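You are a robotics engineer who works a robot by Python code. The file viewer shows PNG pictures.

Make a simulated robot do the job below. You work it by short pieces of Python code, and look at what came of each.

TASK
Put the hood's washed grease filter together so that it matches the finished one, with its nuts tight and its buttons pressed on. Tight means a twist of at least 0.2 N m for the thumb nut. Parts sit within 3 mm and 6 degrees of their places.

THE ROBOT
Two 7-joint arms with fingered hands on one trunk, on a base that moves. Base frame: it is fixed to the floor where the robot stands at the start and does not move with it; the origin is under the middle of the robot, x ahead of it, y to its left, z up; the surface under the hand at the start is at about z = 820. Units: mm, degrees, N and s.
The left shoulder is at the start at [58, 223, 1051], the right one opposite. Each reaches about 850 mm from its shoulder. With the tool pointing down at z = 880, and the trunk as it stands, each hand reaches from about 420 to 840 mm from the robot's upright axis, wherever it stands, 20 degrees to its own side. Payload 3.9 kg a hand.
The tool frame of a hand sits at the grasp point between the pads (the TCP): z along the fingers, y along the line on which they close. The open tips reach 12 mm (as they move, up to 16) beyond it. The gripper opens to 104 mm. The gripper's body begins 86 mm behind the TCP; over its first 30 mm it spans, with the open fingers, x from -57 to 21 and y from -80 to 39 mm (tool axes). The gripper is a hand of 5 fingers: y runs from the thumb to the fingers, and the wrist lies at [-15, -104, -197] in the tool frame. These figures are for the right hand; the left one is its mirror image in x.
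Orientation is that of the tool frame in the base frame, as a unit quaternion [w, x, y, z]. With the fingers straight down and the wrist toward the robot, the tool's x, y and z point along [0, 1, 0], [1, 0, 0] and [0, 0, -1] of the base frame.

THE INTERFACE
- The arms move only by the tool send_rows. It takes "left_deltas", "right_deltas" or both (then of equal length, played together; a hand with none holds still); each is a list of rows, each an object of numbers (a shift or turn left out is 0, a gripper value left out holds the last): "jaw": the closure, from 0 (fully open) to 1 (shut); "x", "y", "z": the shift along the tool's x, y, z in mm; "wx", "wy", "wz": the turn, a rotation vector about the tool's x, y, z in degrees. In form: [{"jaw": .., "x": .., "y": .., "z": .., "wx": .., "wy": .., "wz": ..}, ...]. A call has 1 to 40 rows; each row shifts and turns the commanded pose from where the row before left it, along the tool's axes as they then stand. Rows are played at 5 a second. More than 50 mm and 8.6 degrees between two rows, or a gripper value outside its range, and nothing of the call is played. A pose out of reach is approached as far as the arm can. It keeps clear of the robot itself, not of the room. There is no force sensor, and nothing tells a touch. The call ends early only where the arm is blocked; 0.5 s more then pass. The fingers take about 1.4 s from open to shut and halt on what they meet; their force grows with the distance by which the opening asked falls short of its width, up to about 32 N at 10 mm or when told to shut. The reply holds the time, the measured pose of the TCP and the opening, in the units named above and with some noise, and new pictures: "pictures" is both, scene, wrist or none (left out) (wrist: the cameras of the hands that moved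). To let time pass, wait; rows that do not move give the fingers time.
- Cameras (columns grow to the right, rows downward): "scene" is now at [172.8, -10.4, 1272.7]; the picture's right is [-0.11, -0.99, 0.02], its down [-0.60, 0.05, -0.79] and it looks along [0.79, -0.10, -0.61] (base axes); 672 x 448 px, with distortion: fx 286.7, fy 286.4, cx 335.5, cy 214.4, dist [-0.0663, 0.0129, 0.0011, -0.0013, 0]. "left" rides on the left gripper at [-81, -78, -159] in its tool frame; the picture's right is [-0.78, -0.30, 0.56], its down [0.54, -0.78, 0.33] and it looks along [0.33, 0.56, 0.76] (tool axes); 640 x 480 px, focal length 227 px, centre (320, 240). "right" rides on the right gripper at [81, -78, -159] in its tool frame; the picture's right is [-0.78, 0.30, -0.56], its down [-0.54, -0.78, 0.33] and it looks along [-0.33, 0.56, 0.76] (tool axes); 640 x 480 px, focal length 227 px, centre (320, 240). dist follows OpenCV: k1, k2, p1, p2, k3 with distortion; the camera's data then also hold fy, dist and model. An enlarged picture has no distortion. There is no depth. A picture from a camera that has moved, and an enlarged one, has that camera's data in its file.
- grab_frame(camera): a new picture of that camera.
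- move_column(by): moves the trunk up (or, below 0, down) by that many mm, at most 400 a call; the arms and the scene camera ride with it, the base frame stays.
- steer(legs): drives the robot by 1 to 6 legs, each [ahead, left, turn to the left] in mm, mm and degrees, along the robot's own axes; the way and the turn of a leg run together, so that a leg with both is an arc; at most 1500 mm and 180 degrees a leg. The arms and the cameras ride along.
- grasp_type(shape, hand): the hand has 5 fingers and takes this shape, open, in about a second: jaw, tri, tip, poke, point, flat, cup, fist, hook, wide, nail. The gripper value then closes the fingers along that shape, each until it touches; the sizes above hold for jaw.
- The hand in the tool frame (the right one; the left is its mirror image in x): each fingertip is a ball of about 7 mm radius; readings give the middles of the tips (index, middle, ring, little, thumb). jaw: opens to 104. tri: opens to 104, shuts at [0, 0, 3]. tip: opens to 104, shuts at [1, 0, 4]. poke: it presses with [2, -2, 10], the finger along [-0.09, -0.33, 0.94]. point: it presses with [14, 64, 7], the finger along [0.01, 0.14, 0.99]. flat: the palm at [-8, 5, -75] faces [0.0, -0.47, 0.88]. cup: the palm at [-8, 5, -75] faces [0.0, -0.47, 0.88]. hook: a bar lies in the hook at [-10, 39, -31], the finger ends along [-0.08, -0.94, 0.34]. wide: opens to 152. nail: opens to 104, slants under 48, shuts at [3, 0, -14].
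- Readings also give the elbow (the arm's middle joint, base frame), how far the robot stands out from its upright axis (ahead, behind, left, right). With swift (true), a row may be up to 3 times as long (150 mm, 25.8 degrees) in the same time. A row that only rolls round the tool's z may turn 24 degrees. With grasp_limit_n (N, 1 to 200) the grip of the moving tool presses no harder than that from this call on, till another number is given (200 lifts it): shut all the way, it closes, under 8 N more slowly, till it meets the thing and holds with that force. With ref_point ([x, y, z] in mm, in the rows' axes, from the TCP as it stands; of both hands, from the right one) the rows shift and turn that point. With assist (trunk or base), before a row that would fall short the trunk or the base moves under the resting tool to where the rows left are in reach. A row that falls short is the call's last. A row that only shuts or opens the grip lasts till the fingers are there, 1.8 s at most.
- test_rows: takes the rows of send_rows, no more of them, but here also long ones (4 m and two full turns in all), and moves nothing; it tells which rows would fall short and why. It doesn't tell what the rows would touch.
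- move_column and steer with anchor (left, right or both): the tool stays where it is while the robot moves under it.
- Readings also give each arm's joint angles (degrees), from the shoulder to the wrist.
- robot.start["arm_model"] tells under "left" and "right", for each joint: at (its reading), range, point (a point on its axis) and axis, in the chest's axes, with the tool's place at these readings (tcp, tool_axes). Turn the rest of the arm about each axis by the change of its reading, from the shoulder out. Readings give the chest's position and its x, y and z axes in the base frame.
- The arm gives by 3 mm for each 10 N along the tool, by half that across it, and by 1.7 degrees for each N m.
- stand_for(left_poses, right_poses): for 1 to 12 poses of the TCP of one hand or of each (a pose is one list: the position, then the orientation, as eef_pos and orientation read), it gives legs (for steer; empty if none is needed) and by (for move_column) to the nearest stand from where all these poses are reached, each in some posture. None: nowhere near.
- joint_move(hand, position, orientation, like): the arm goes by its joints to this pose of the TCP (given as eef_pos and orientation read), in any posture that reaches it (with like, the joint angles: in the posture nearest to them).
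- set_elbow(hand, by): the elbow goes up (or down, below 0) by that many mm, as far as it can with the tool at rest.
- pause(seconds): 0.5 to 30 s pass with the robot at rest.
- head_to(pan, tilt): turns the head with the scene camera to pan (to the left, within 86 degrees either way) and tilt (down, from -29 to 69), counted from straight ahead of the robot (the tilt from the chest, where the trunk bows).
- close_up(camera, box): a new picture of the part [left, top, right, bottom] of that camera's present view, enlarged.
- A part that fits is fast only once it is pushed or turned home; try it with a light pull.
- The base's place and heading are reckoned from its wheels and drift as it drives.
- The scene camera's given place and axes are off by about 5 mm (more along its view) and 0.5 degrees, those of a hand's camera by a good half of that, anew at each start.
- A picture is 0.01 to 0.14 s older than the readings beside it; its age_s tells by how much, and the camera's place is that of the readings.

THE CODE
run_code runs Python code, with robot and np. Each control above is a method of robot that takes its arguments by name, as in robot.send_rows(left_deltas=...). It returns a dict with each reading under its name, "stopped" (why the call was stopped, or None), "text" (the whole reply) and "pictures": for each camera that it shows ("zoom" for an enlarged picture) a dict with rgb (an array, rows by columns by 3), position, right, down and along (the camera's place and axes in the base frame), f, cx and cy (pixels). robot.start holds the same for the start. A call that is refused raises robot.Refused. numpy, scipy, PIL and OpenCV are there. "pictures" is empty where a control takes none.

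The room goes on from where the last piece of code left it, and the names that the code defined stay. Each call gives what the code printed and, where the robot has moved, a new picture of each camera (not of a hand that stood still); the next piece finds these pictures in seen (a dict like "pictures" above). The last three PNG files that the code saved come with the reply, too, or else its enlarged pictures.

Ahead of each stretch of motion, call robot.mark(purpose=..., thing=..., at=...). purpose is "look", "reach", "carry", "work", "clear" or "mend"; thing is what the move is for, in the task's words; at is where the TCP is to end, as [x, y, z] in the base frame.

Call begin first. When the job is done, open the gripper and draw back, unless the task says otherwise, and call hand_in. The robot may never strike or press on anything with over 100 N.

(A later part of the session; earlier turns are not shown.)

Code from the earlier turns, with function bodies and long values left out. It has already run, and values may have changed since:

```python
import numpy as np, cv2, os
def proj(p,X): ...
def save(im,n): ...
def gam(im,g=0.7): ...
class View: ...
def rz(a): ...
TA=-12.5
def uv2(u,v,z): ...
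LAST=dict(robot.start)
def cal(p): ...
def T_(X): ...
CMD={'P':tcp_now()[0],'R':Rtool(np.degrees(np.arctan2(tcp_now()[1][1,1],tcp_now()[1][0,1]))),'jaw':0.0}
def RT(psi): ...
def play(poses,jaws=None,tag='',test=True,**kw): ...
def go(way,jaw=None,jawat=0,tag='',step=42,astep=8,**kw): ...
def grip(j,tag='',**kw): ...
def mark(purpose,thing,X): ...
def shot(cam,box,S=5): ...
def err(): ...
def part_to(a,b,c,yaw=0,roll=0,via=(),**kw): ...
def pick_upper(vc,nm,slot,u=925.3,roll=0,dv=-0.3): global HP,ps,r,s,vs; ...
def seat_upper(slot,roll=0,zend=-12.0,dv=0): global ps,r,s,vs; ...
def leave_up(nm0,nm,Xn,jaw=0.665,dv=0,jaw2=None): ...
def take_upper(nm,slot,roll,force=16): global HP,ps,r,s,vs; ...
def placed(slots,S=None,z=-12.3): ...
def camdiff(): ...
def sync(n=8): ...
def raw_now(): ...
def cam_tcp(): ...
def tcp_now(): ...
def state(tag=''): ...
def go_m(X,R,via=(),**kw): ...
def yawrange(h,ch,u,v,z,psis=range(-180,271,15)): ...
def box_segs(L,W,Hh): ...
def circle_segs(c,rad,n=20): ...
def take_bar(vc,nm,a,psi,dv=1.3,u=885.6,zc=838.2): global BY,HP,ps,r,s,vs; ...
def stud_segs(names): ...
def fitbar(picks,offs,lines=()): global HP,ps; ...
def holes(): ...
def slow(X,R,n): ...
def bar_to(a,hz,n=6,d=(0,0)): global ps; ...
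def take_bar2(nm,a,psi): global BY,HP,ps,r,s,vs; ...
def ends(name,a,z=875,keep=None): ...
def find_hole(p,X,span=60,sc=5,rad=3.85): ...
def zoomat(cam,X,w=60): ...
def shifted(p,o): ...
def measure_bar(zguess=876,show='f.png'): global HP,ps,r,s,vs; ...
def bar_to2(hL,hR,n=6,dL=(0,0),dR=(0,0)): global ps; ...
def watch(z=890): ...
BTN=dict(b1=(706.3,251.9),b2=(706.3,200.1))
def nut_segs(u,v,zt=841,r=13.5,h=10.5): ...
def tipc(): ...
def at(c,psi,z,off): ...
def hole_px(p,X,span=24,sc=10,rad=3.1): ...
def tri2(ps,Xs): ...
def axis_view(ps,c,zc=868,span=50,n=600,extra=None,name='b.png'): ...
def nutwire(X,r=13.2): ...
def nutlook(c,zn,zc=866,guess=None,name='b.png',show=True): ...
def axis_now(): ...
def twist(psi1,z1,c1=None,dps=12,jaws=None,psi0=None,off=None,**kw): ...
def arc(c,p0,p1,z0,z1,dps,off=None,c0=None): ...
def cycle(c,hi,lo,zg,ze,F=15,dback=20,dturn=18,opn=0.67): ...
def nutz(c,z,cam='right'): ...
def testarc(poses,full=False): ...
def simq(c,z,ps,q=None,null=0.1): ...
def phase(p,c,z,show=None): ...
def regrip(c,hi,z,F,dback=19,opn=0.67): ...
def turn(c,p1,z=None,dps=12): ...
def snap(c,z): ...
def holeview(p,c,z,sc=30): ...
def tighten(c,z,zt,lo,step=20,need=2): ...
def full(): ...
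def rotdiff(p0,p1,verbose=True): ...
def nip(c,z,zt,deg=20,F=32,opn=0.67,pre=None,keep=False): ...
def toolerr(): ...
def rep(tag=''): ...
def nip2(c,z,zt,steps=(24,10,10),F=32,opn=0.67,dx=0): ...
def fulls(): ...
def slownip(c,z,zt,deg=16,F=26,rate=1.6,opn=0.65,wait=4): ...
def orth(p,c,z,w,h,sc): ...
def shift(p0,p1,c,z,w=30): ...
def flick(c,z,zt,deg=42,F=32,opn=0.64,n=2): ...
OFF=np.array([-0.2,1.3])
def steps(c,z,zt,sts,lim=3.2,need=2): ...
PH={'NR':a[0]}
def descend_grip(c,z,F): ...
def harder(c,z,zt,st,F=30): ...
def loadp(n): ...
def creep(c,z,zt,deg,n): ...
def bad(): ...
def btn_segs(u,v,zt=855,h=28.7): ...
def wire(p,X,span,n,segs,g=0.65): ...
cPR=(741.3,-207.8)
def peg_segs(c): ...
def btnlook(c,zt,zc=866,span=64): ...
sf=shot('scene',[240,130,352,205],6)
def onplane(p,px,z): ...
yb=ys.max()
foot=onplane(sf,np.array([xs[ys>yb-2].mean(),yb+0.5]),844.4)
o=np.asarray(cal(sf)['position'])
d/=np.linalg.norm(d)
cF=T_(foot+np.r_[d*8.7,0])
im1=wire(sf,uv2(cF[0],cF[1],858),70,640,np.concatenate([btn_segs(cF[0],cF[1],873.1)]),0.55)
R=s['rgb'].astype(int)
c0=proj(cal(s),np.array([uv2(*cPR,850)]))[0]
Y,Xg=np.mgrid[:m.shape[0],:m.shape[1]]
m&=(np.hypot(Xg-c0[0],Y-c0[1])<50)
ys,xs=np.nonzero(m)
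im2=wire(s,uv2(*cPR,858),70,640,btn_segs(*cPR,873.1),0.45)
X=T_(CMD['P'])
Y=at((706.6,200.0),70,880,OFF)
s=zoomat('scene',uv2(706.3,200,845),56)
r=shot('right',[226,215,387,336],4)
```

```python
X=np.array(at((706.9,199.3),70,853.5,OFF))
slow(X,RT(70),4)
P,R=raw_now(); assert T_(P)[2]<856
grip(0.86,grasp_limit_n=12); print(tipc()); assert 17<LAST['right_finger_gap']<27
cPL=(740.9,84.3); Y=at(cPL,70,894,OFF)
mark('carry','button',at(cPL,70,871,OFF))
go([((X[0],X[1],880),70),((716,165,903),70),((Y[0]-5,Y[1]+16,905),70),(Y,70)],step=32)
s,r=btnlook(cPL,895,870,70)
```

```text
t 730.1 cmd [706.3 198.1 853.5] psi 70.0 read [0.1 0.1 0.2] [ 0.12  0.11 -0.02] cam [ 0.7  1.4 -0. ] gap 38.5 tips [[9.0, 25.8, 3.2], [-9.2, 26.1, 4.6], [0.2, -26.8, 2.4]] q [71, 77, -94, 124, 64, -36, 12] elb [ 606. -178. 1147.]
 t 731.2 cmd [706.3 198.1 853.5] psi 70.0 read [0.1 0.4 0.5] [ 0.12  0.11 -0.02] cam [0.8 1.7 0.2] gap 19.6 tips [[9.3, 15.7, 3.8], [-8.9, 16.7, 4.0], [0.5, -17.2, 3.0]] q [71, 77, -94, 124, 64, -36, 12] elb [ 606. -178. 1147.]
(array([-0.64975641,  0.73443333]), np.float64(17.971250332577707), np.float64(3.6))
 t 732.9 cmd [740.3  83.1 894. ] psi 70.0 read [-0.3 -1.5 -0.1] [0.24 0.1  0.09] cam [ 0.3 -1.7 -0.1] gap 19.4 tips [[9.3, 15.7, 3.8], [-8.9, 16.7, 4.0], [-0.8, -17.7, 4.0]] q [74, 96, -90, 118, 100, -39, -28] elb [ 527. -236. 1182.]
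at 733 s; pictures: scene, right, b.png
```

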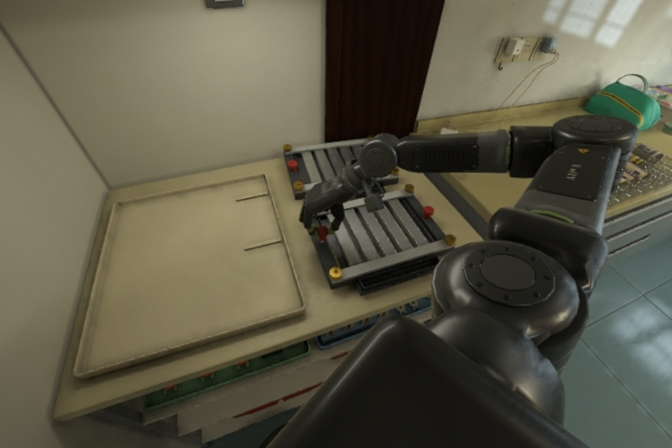

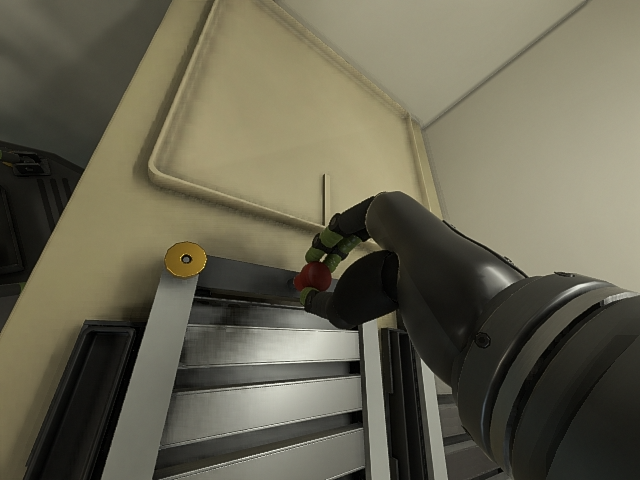

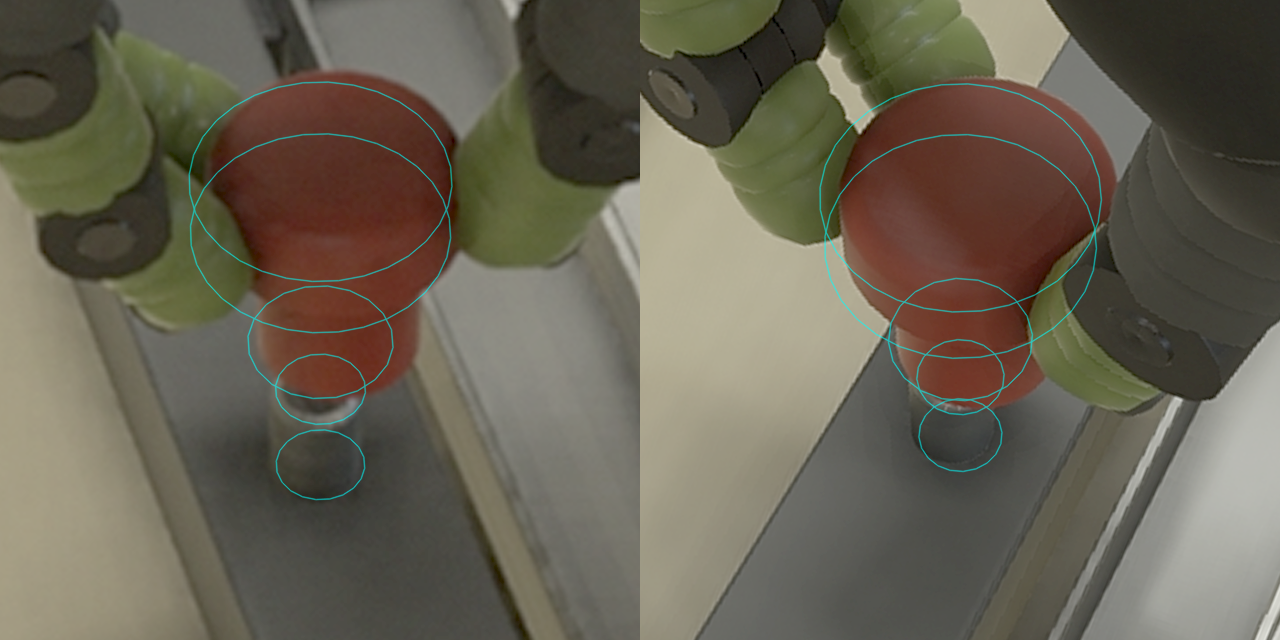

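```python
X=T_(CMD['P'])+[0.1,1.4,0]
play([(rz(TA)@(X-[0,0,k]),RT(70)) for k in (2.5,5.5,7.2)])
s,r=btnlook(cPL,888,866,70)
```

```text
t 733.9 cmd [740.4  84.5 886.8] psi 70.0 read [ 1.4 -0.4 -1.2] [0.12 0.11 0.09] cam [-0.7 -0.8 -0.1] gap 19.4 tips [[9.3, 15.7, 3.8], [-8.9, 16.7, 4.0], [-0.8, -17.7, 4.0]] q [73, 95, -90, 118, 99, -38, -27] elb [ 531. -234. 1178.]
at 734 s; pictures: scene, right, b.png
```

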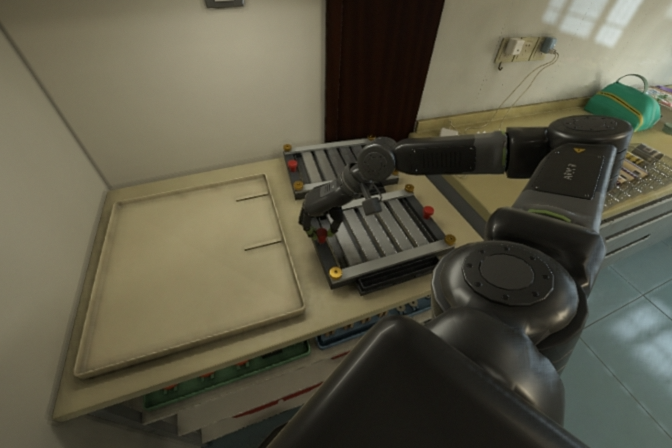

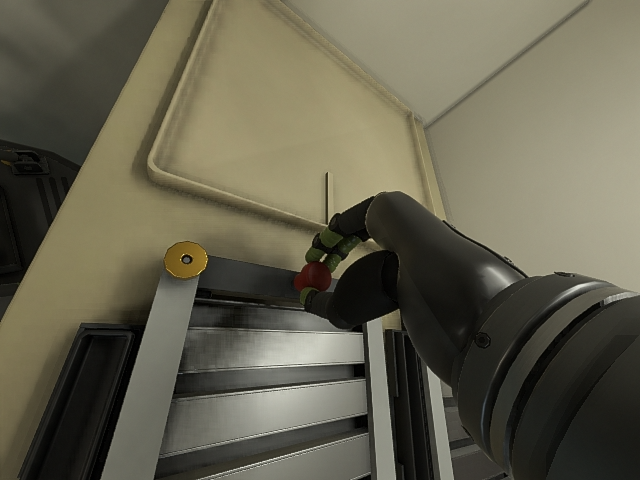

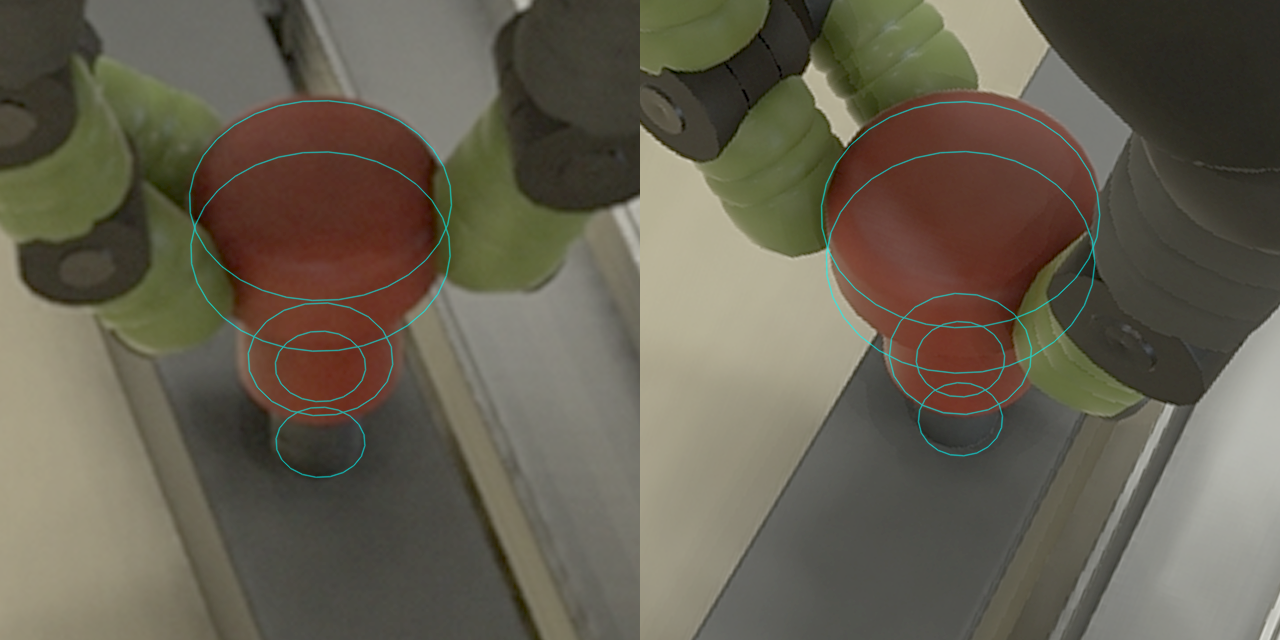

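```python
X=T_(CMD['P'])+[0,0.3,0]
play([(rz(TA)@(X-[0,0,k]),RT(70)) for k in (1.5,3,4.5,6)],tag=None); rep()
assert toolerr()[0][2]>-2.5
mark('work','button',at(cPL,70,871,OFF))
X=T_(CMD['P'])
play([(rz(TA)@(X-[0,0,k]),RT(70)) for k in (2,4,6,8,9.5)],tag=None); rep()
s0,r0=btnlook(cPL,873.1,858,70)
```

```text
psi 70 tool shift [-0.4 -1.1 -0.4] lag 0.07 tips [9.3, 15.7] [-8.9, 16.7] [-0.8, -17.7]
    psi 70 tool shift [-0.5 -0.3 -0.9] lag 0.0 tips [9.3, 15.7] [-8.9, 16.7] [-0.6, -18.4]
at 736 s; pictures: scene, right, b.png
```

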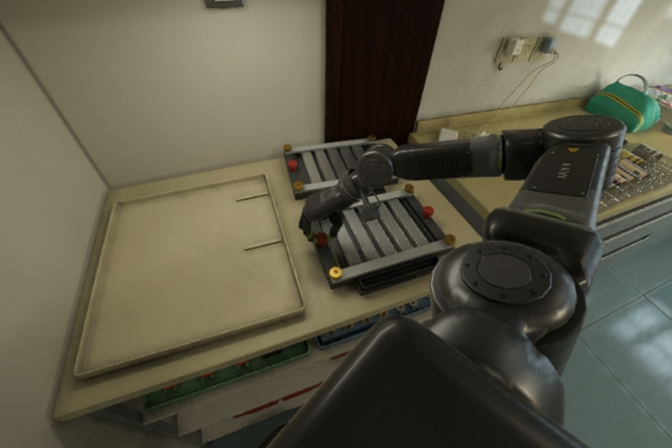

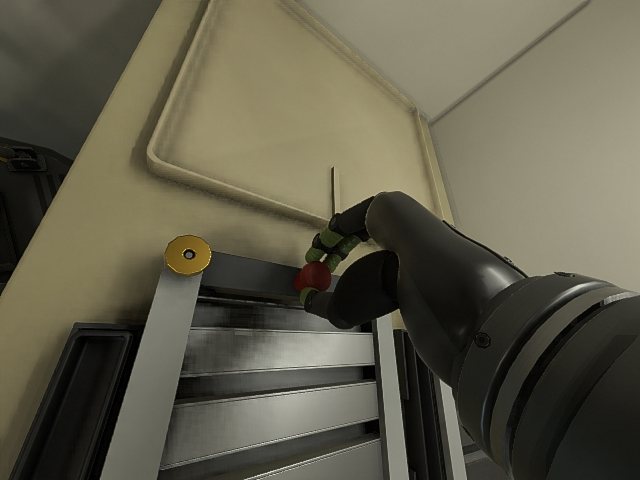

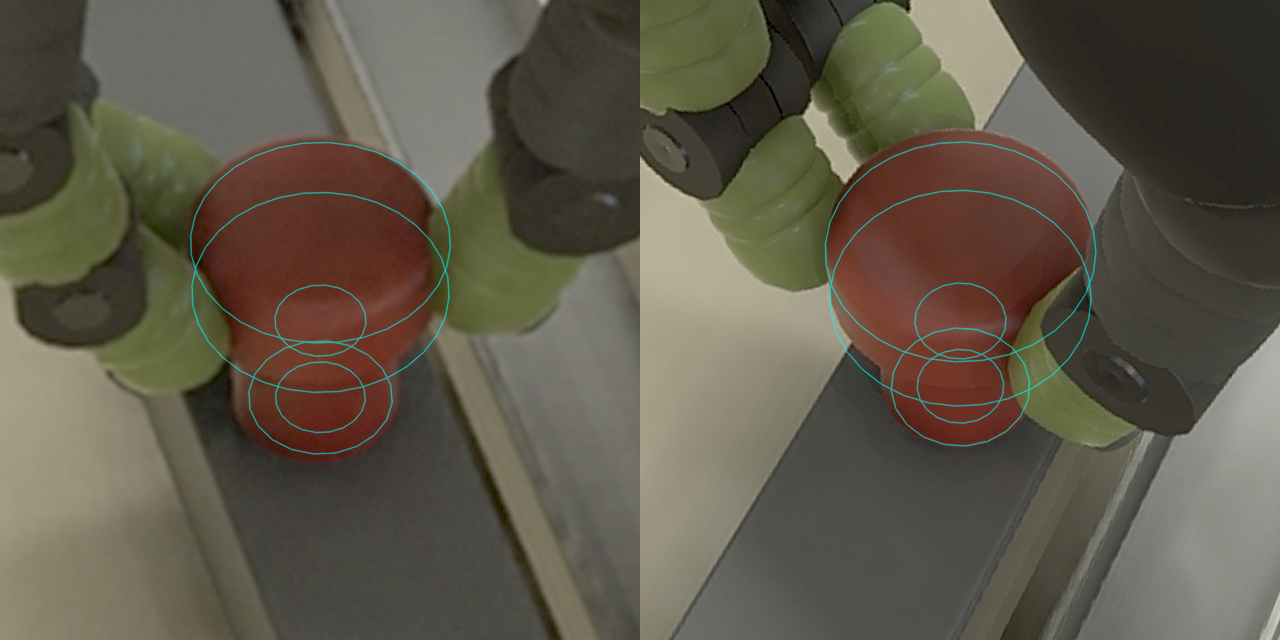

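```python
X=T_(CMD['P'])
play([(rz(TA)@(X-[0,0,k]),RT(70)) for k in (0.5,2.5,5,7,8,8)],[0.9]+[None]*5,tag=None,grasp_limit_n=24); rep()
s1,r1=btnlook(cPL,873.1,858,70)
```

```text
psi 70 tool shift [ 0.3  0.7 -7.3] lag -0.01 tips [8.5, 14.6] [-9.5, 15.1] [-1.7, -17.7]
at 738 s; pictures: scene, b.png
```

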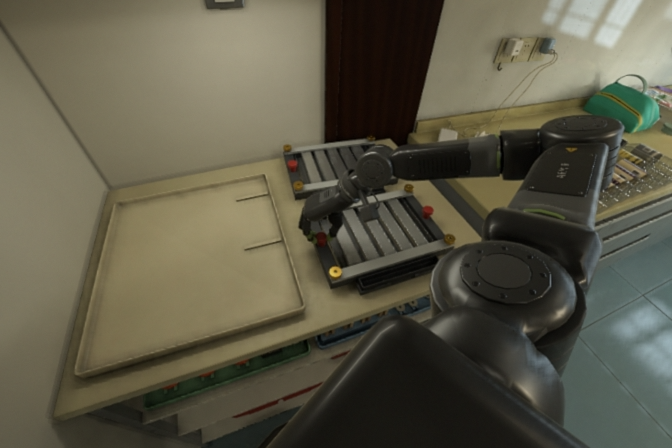

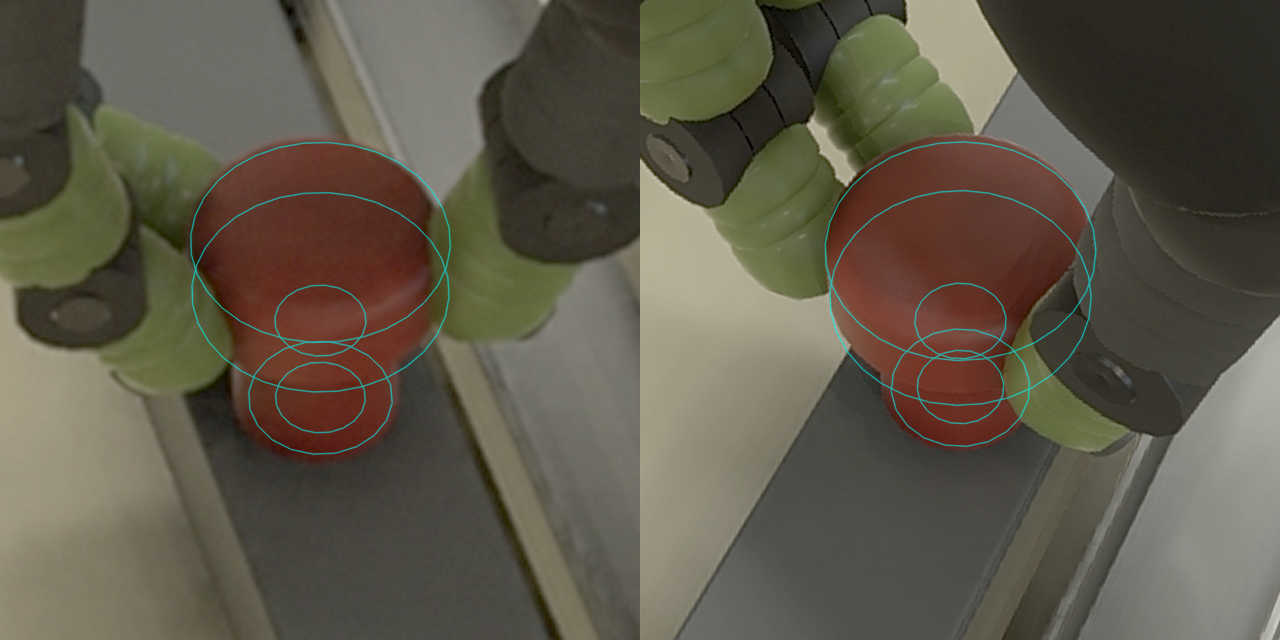

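```python
X=T_(CMD['P'])
play([(rz(TA)@np.array([X[0],X[1],zz]),RT(70)) for zz in (866.5,870,872.5,873.8,873.8)],tag=None); rep()
s2,r2=btnlook(cPL,873.1,858,70)
```

```text
psi 70 tool shift [ 0.6 -0.3  1.6] lag 0.08 tips [8.9, 14.8] [-8.5, 16.0] [0.3, -17.8]
at 739 s; pictures: scene, b.png
```

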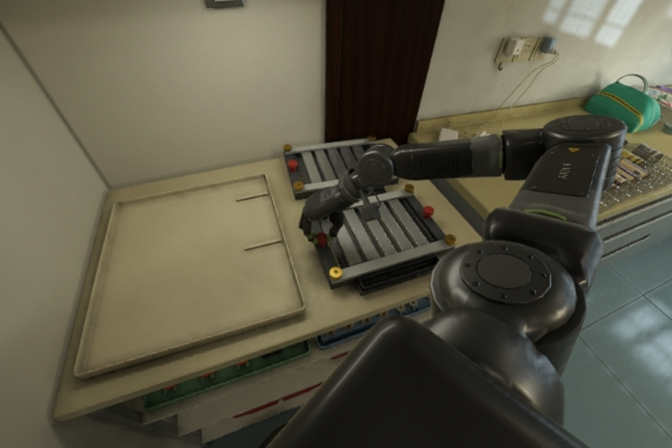

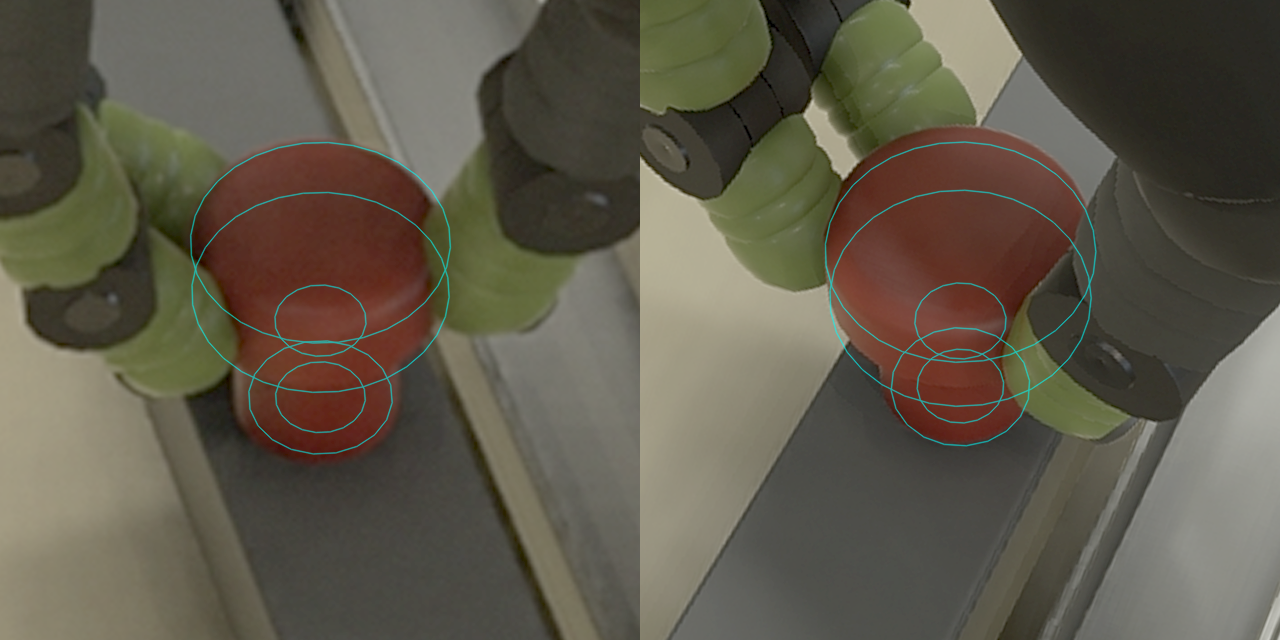

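```python
mark('clear','button',(650,-230,990))
X=T_(CMD['P'])
play([(rz(TA)@np.array([X[0],X[1],872.0]),RT(70))]*2,[None,0.6],tag=None)
CMD['P'],CMD['R']=sync()
go([((X[0],X[1],902),70),((722,20,950),72),((650,-230,990),78)],jaw=0.0,jawat=0.45)
s=shot('scene',[270,115,480,300],5); print(s['rgb'].shape); save(gam(s['rgb'],0.6),'a.png')
r=shot('right',[60,60,420,400],3); save(gam(r['rgb'],0.6),'b.png')
```

```text
sync: true cmd - mine [-0.2  -0.42  0.26] [ 0. -0. -0.] rms 0.46
 t 743.8 cmd [ 650. -230.  990.] psi 78.0 read [-2.   1.1  0.9] [ 0.23  0.12 -0.32] cam [-0.3  0.9  0. ] gap 97.5 tips [[8.7, 53.3, 4.0], [-9.4, 58.8, 4.7], [0.0, -59.9, 2.3]] q [90, 128, -89, 91, 128, -87, -87] elb [ 348. -269. 1192.]
(925, 1050, 3)
at 747 s; pictures: scene, right, a.png, b.png
```

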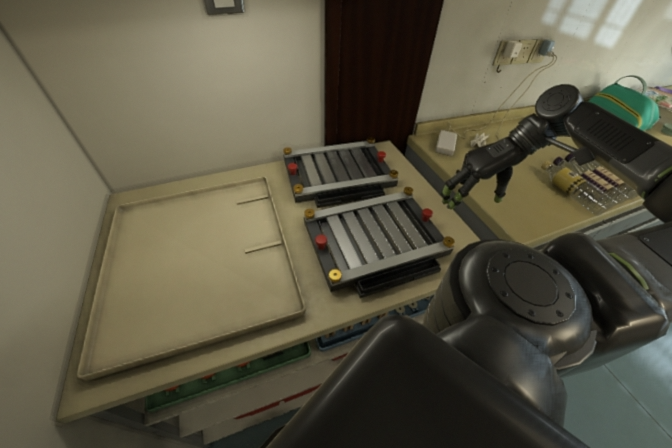

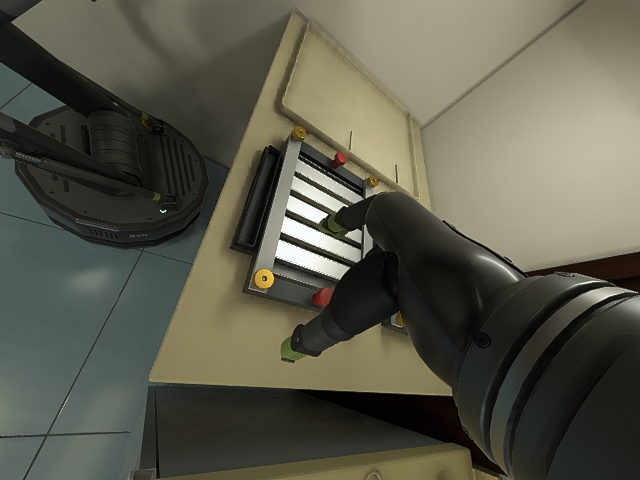

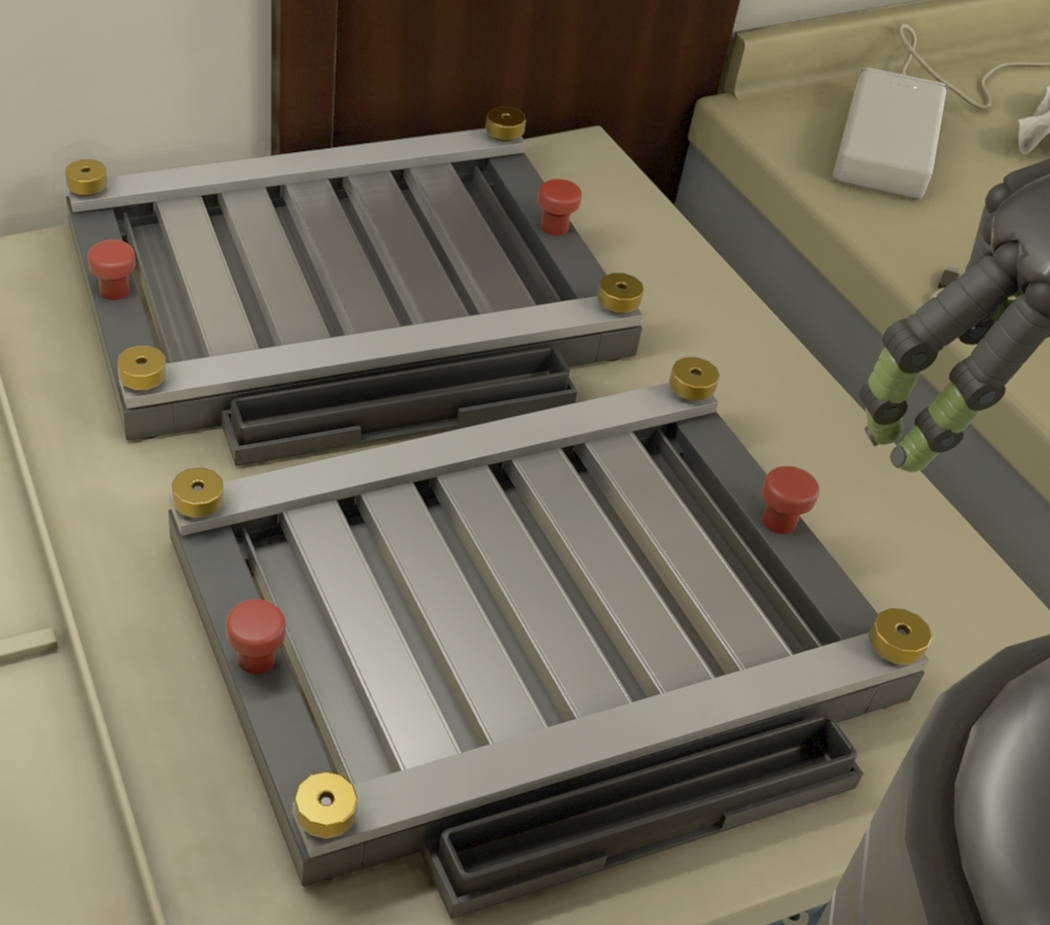

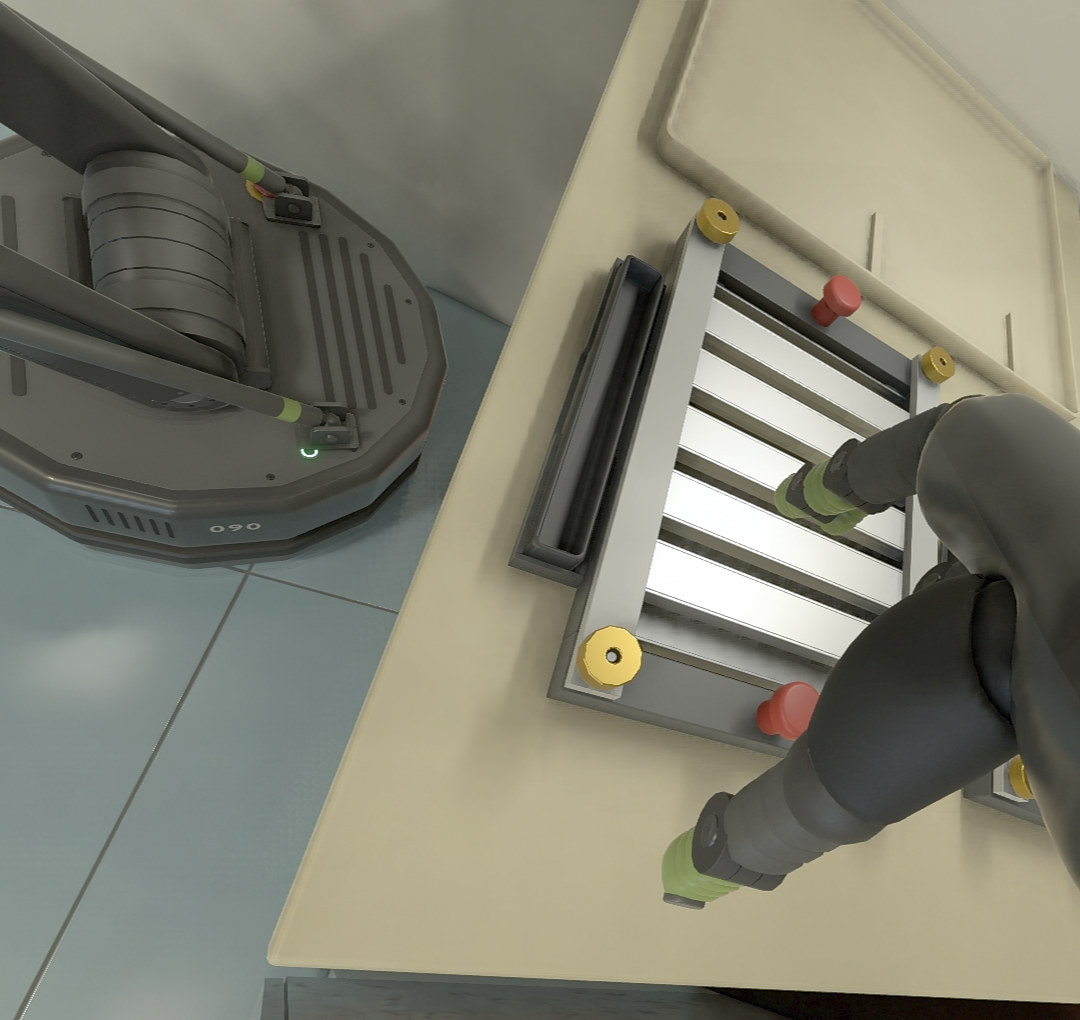

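```python
sA=shot('scene',[290,180,470,300],6); sB=shot('scene',[272,130,412,224],6)
def nutpos(p,g): 
    X,f=hole_px(p,uv2(g[0],g[1],869.6),span=34); return T_(X)[:2]
mine=np.array([nutpos(sA,g) for g in ((642.7,84.1),(839,84.2),(643.8,-207.9),(839.4,-208))])
fin=np.array([nutpos(sB,g) for g in ((942,81),(1138,81),(941,-211),(1137,-211))])
print(mine.round(1)); print(fin.round(1))
def pose4(P):
    c=P.mean(0); d=(P[1]-P[0]+P[3]-P[2]); e=(P[0]-P[2]+P[1]-P[3]); 
    ang=(np.degrees(np.arctan2(d[1],d[0]))*0.3+0.7*(np.degrees(np.arctan2(e[1],e[0]))-90)); return c,ang
(cm,am_),(cf,af)=pose4(mine),pose4(fin); print(cm,am_,cf,af)
ims=[]
for p,c,a_ in ((sA,cm,am_),(sB,cf,af)):
    v=View(cal(p),847,uv2(c[0]-15,c[1],847),340,300,2.8,TA+a_); im=gam(v.im,0.55).copy()
    for k in range(-160,161,20): 
        x=int(round(170*2.8+k*2.8)); cv2.line(im,(x,380),(x,400),(0,255,255),1)
    ims.append(im)
save(np.hstack(ims),'a.png')
print([(k,round(phase(sA,c,869.6)[0],1),round(PH[k],1)) for k,c in zip(('NL','FL','NR','FR'),mine)])
```

```text
[[ 642.3   84.7]
 [ 837.9   85.2]
 [ 642.7 -207.2]
 [ 838.8 -206.8]]
[[ 941.9   88.1]
 [1137.6   75. ]
 [ 928.1 -213. ]
 [1124.7 -213.4]]
[740.425 -61.025] 0.12878861048778167 [1033.075  -65.825] -2.40658550615216
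[('NL', np.float64(11.1), np.float64(11.4)), ('FL', np.float64(4.0), np.float64(5.0)), ('NR', np.float64(20.8), np.float64(21.7)), ('FR', np.float64(27.3), np.float64(27.3))]
at 750 s; pictures: a.png
```

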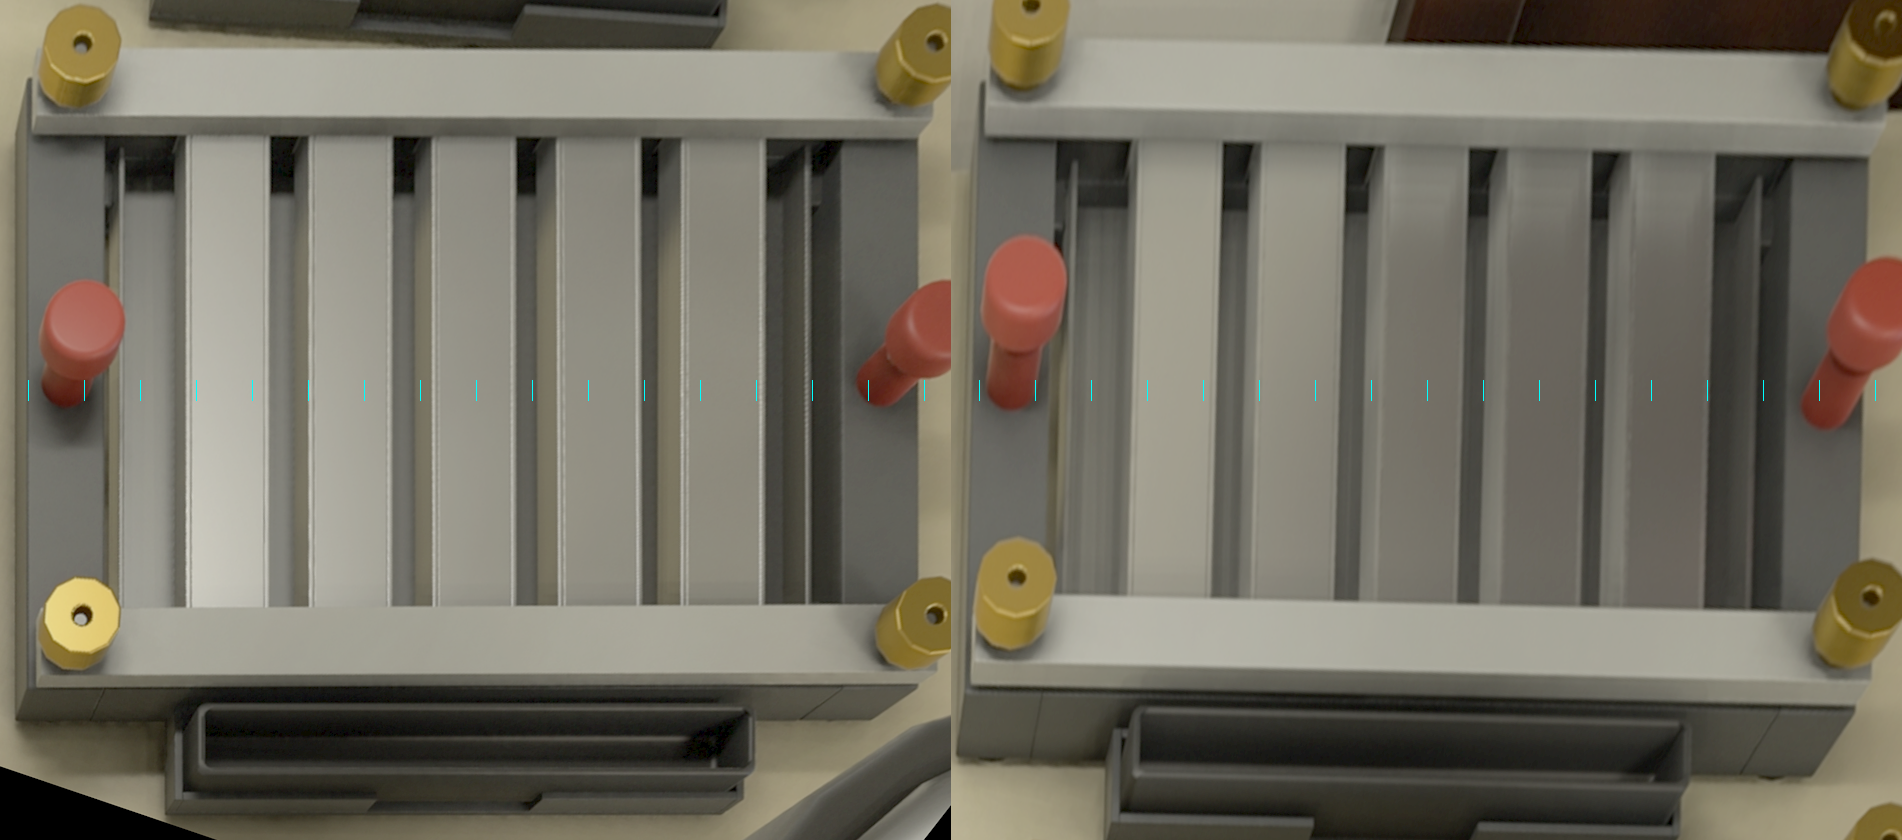

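Request:
hand_in()

```text
Handed in.
```

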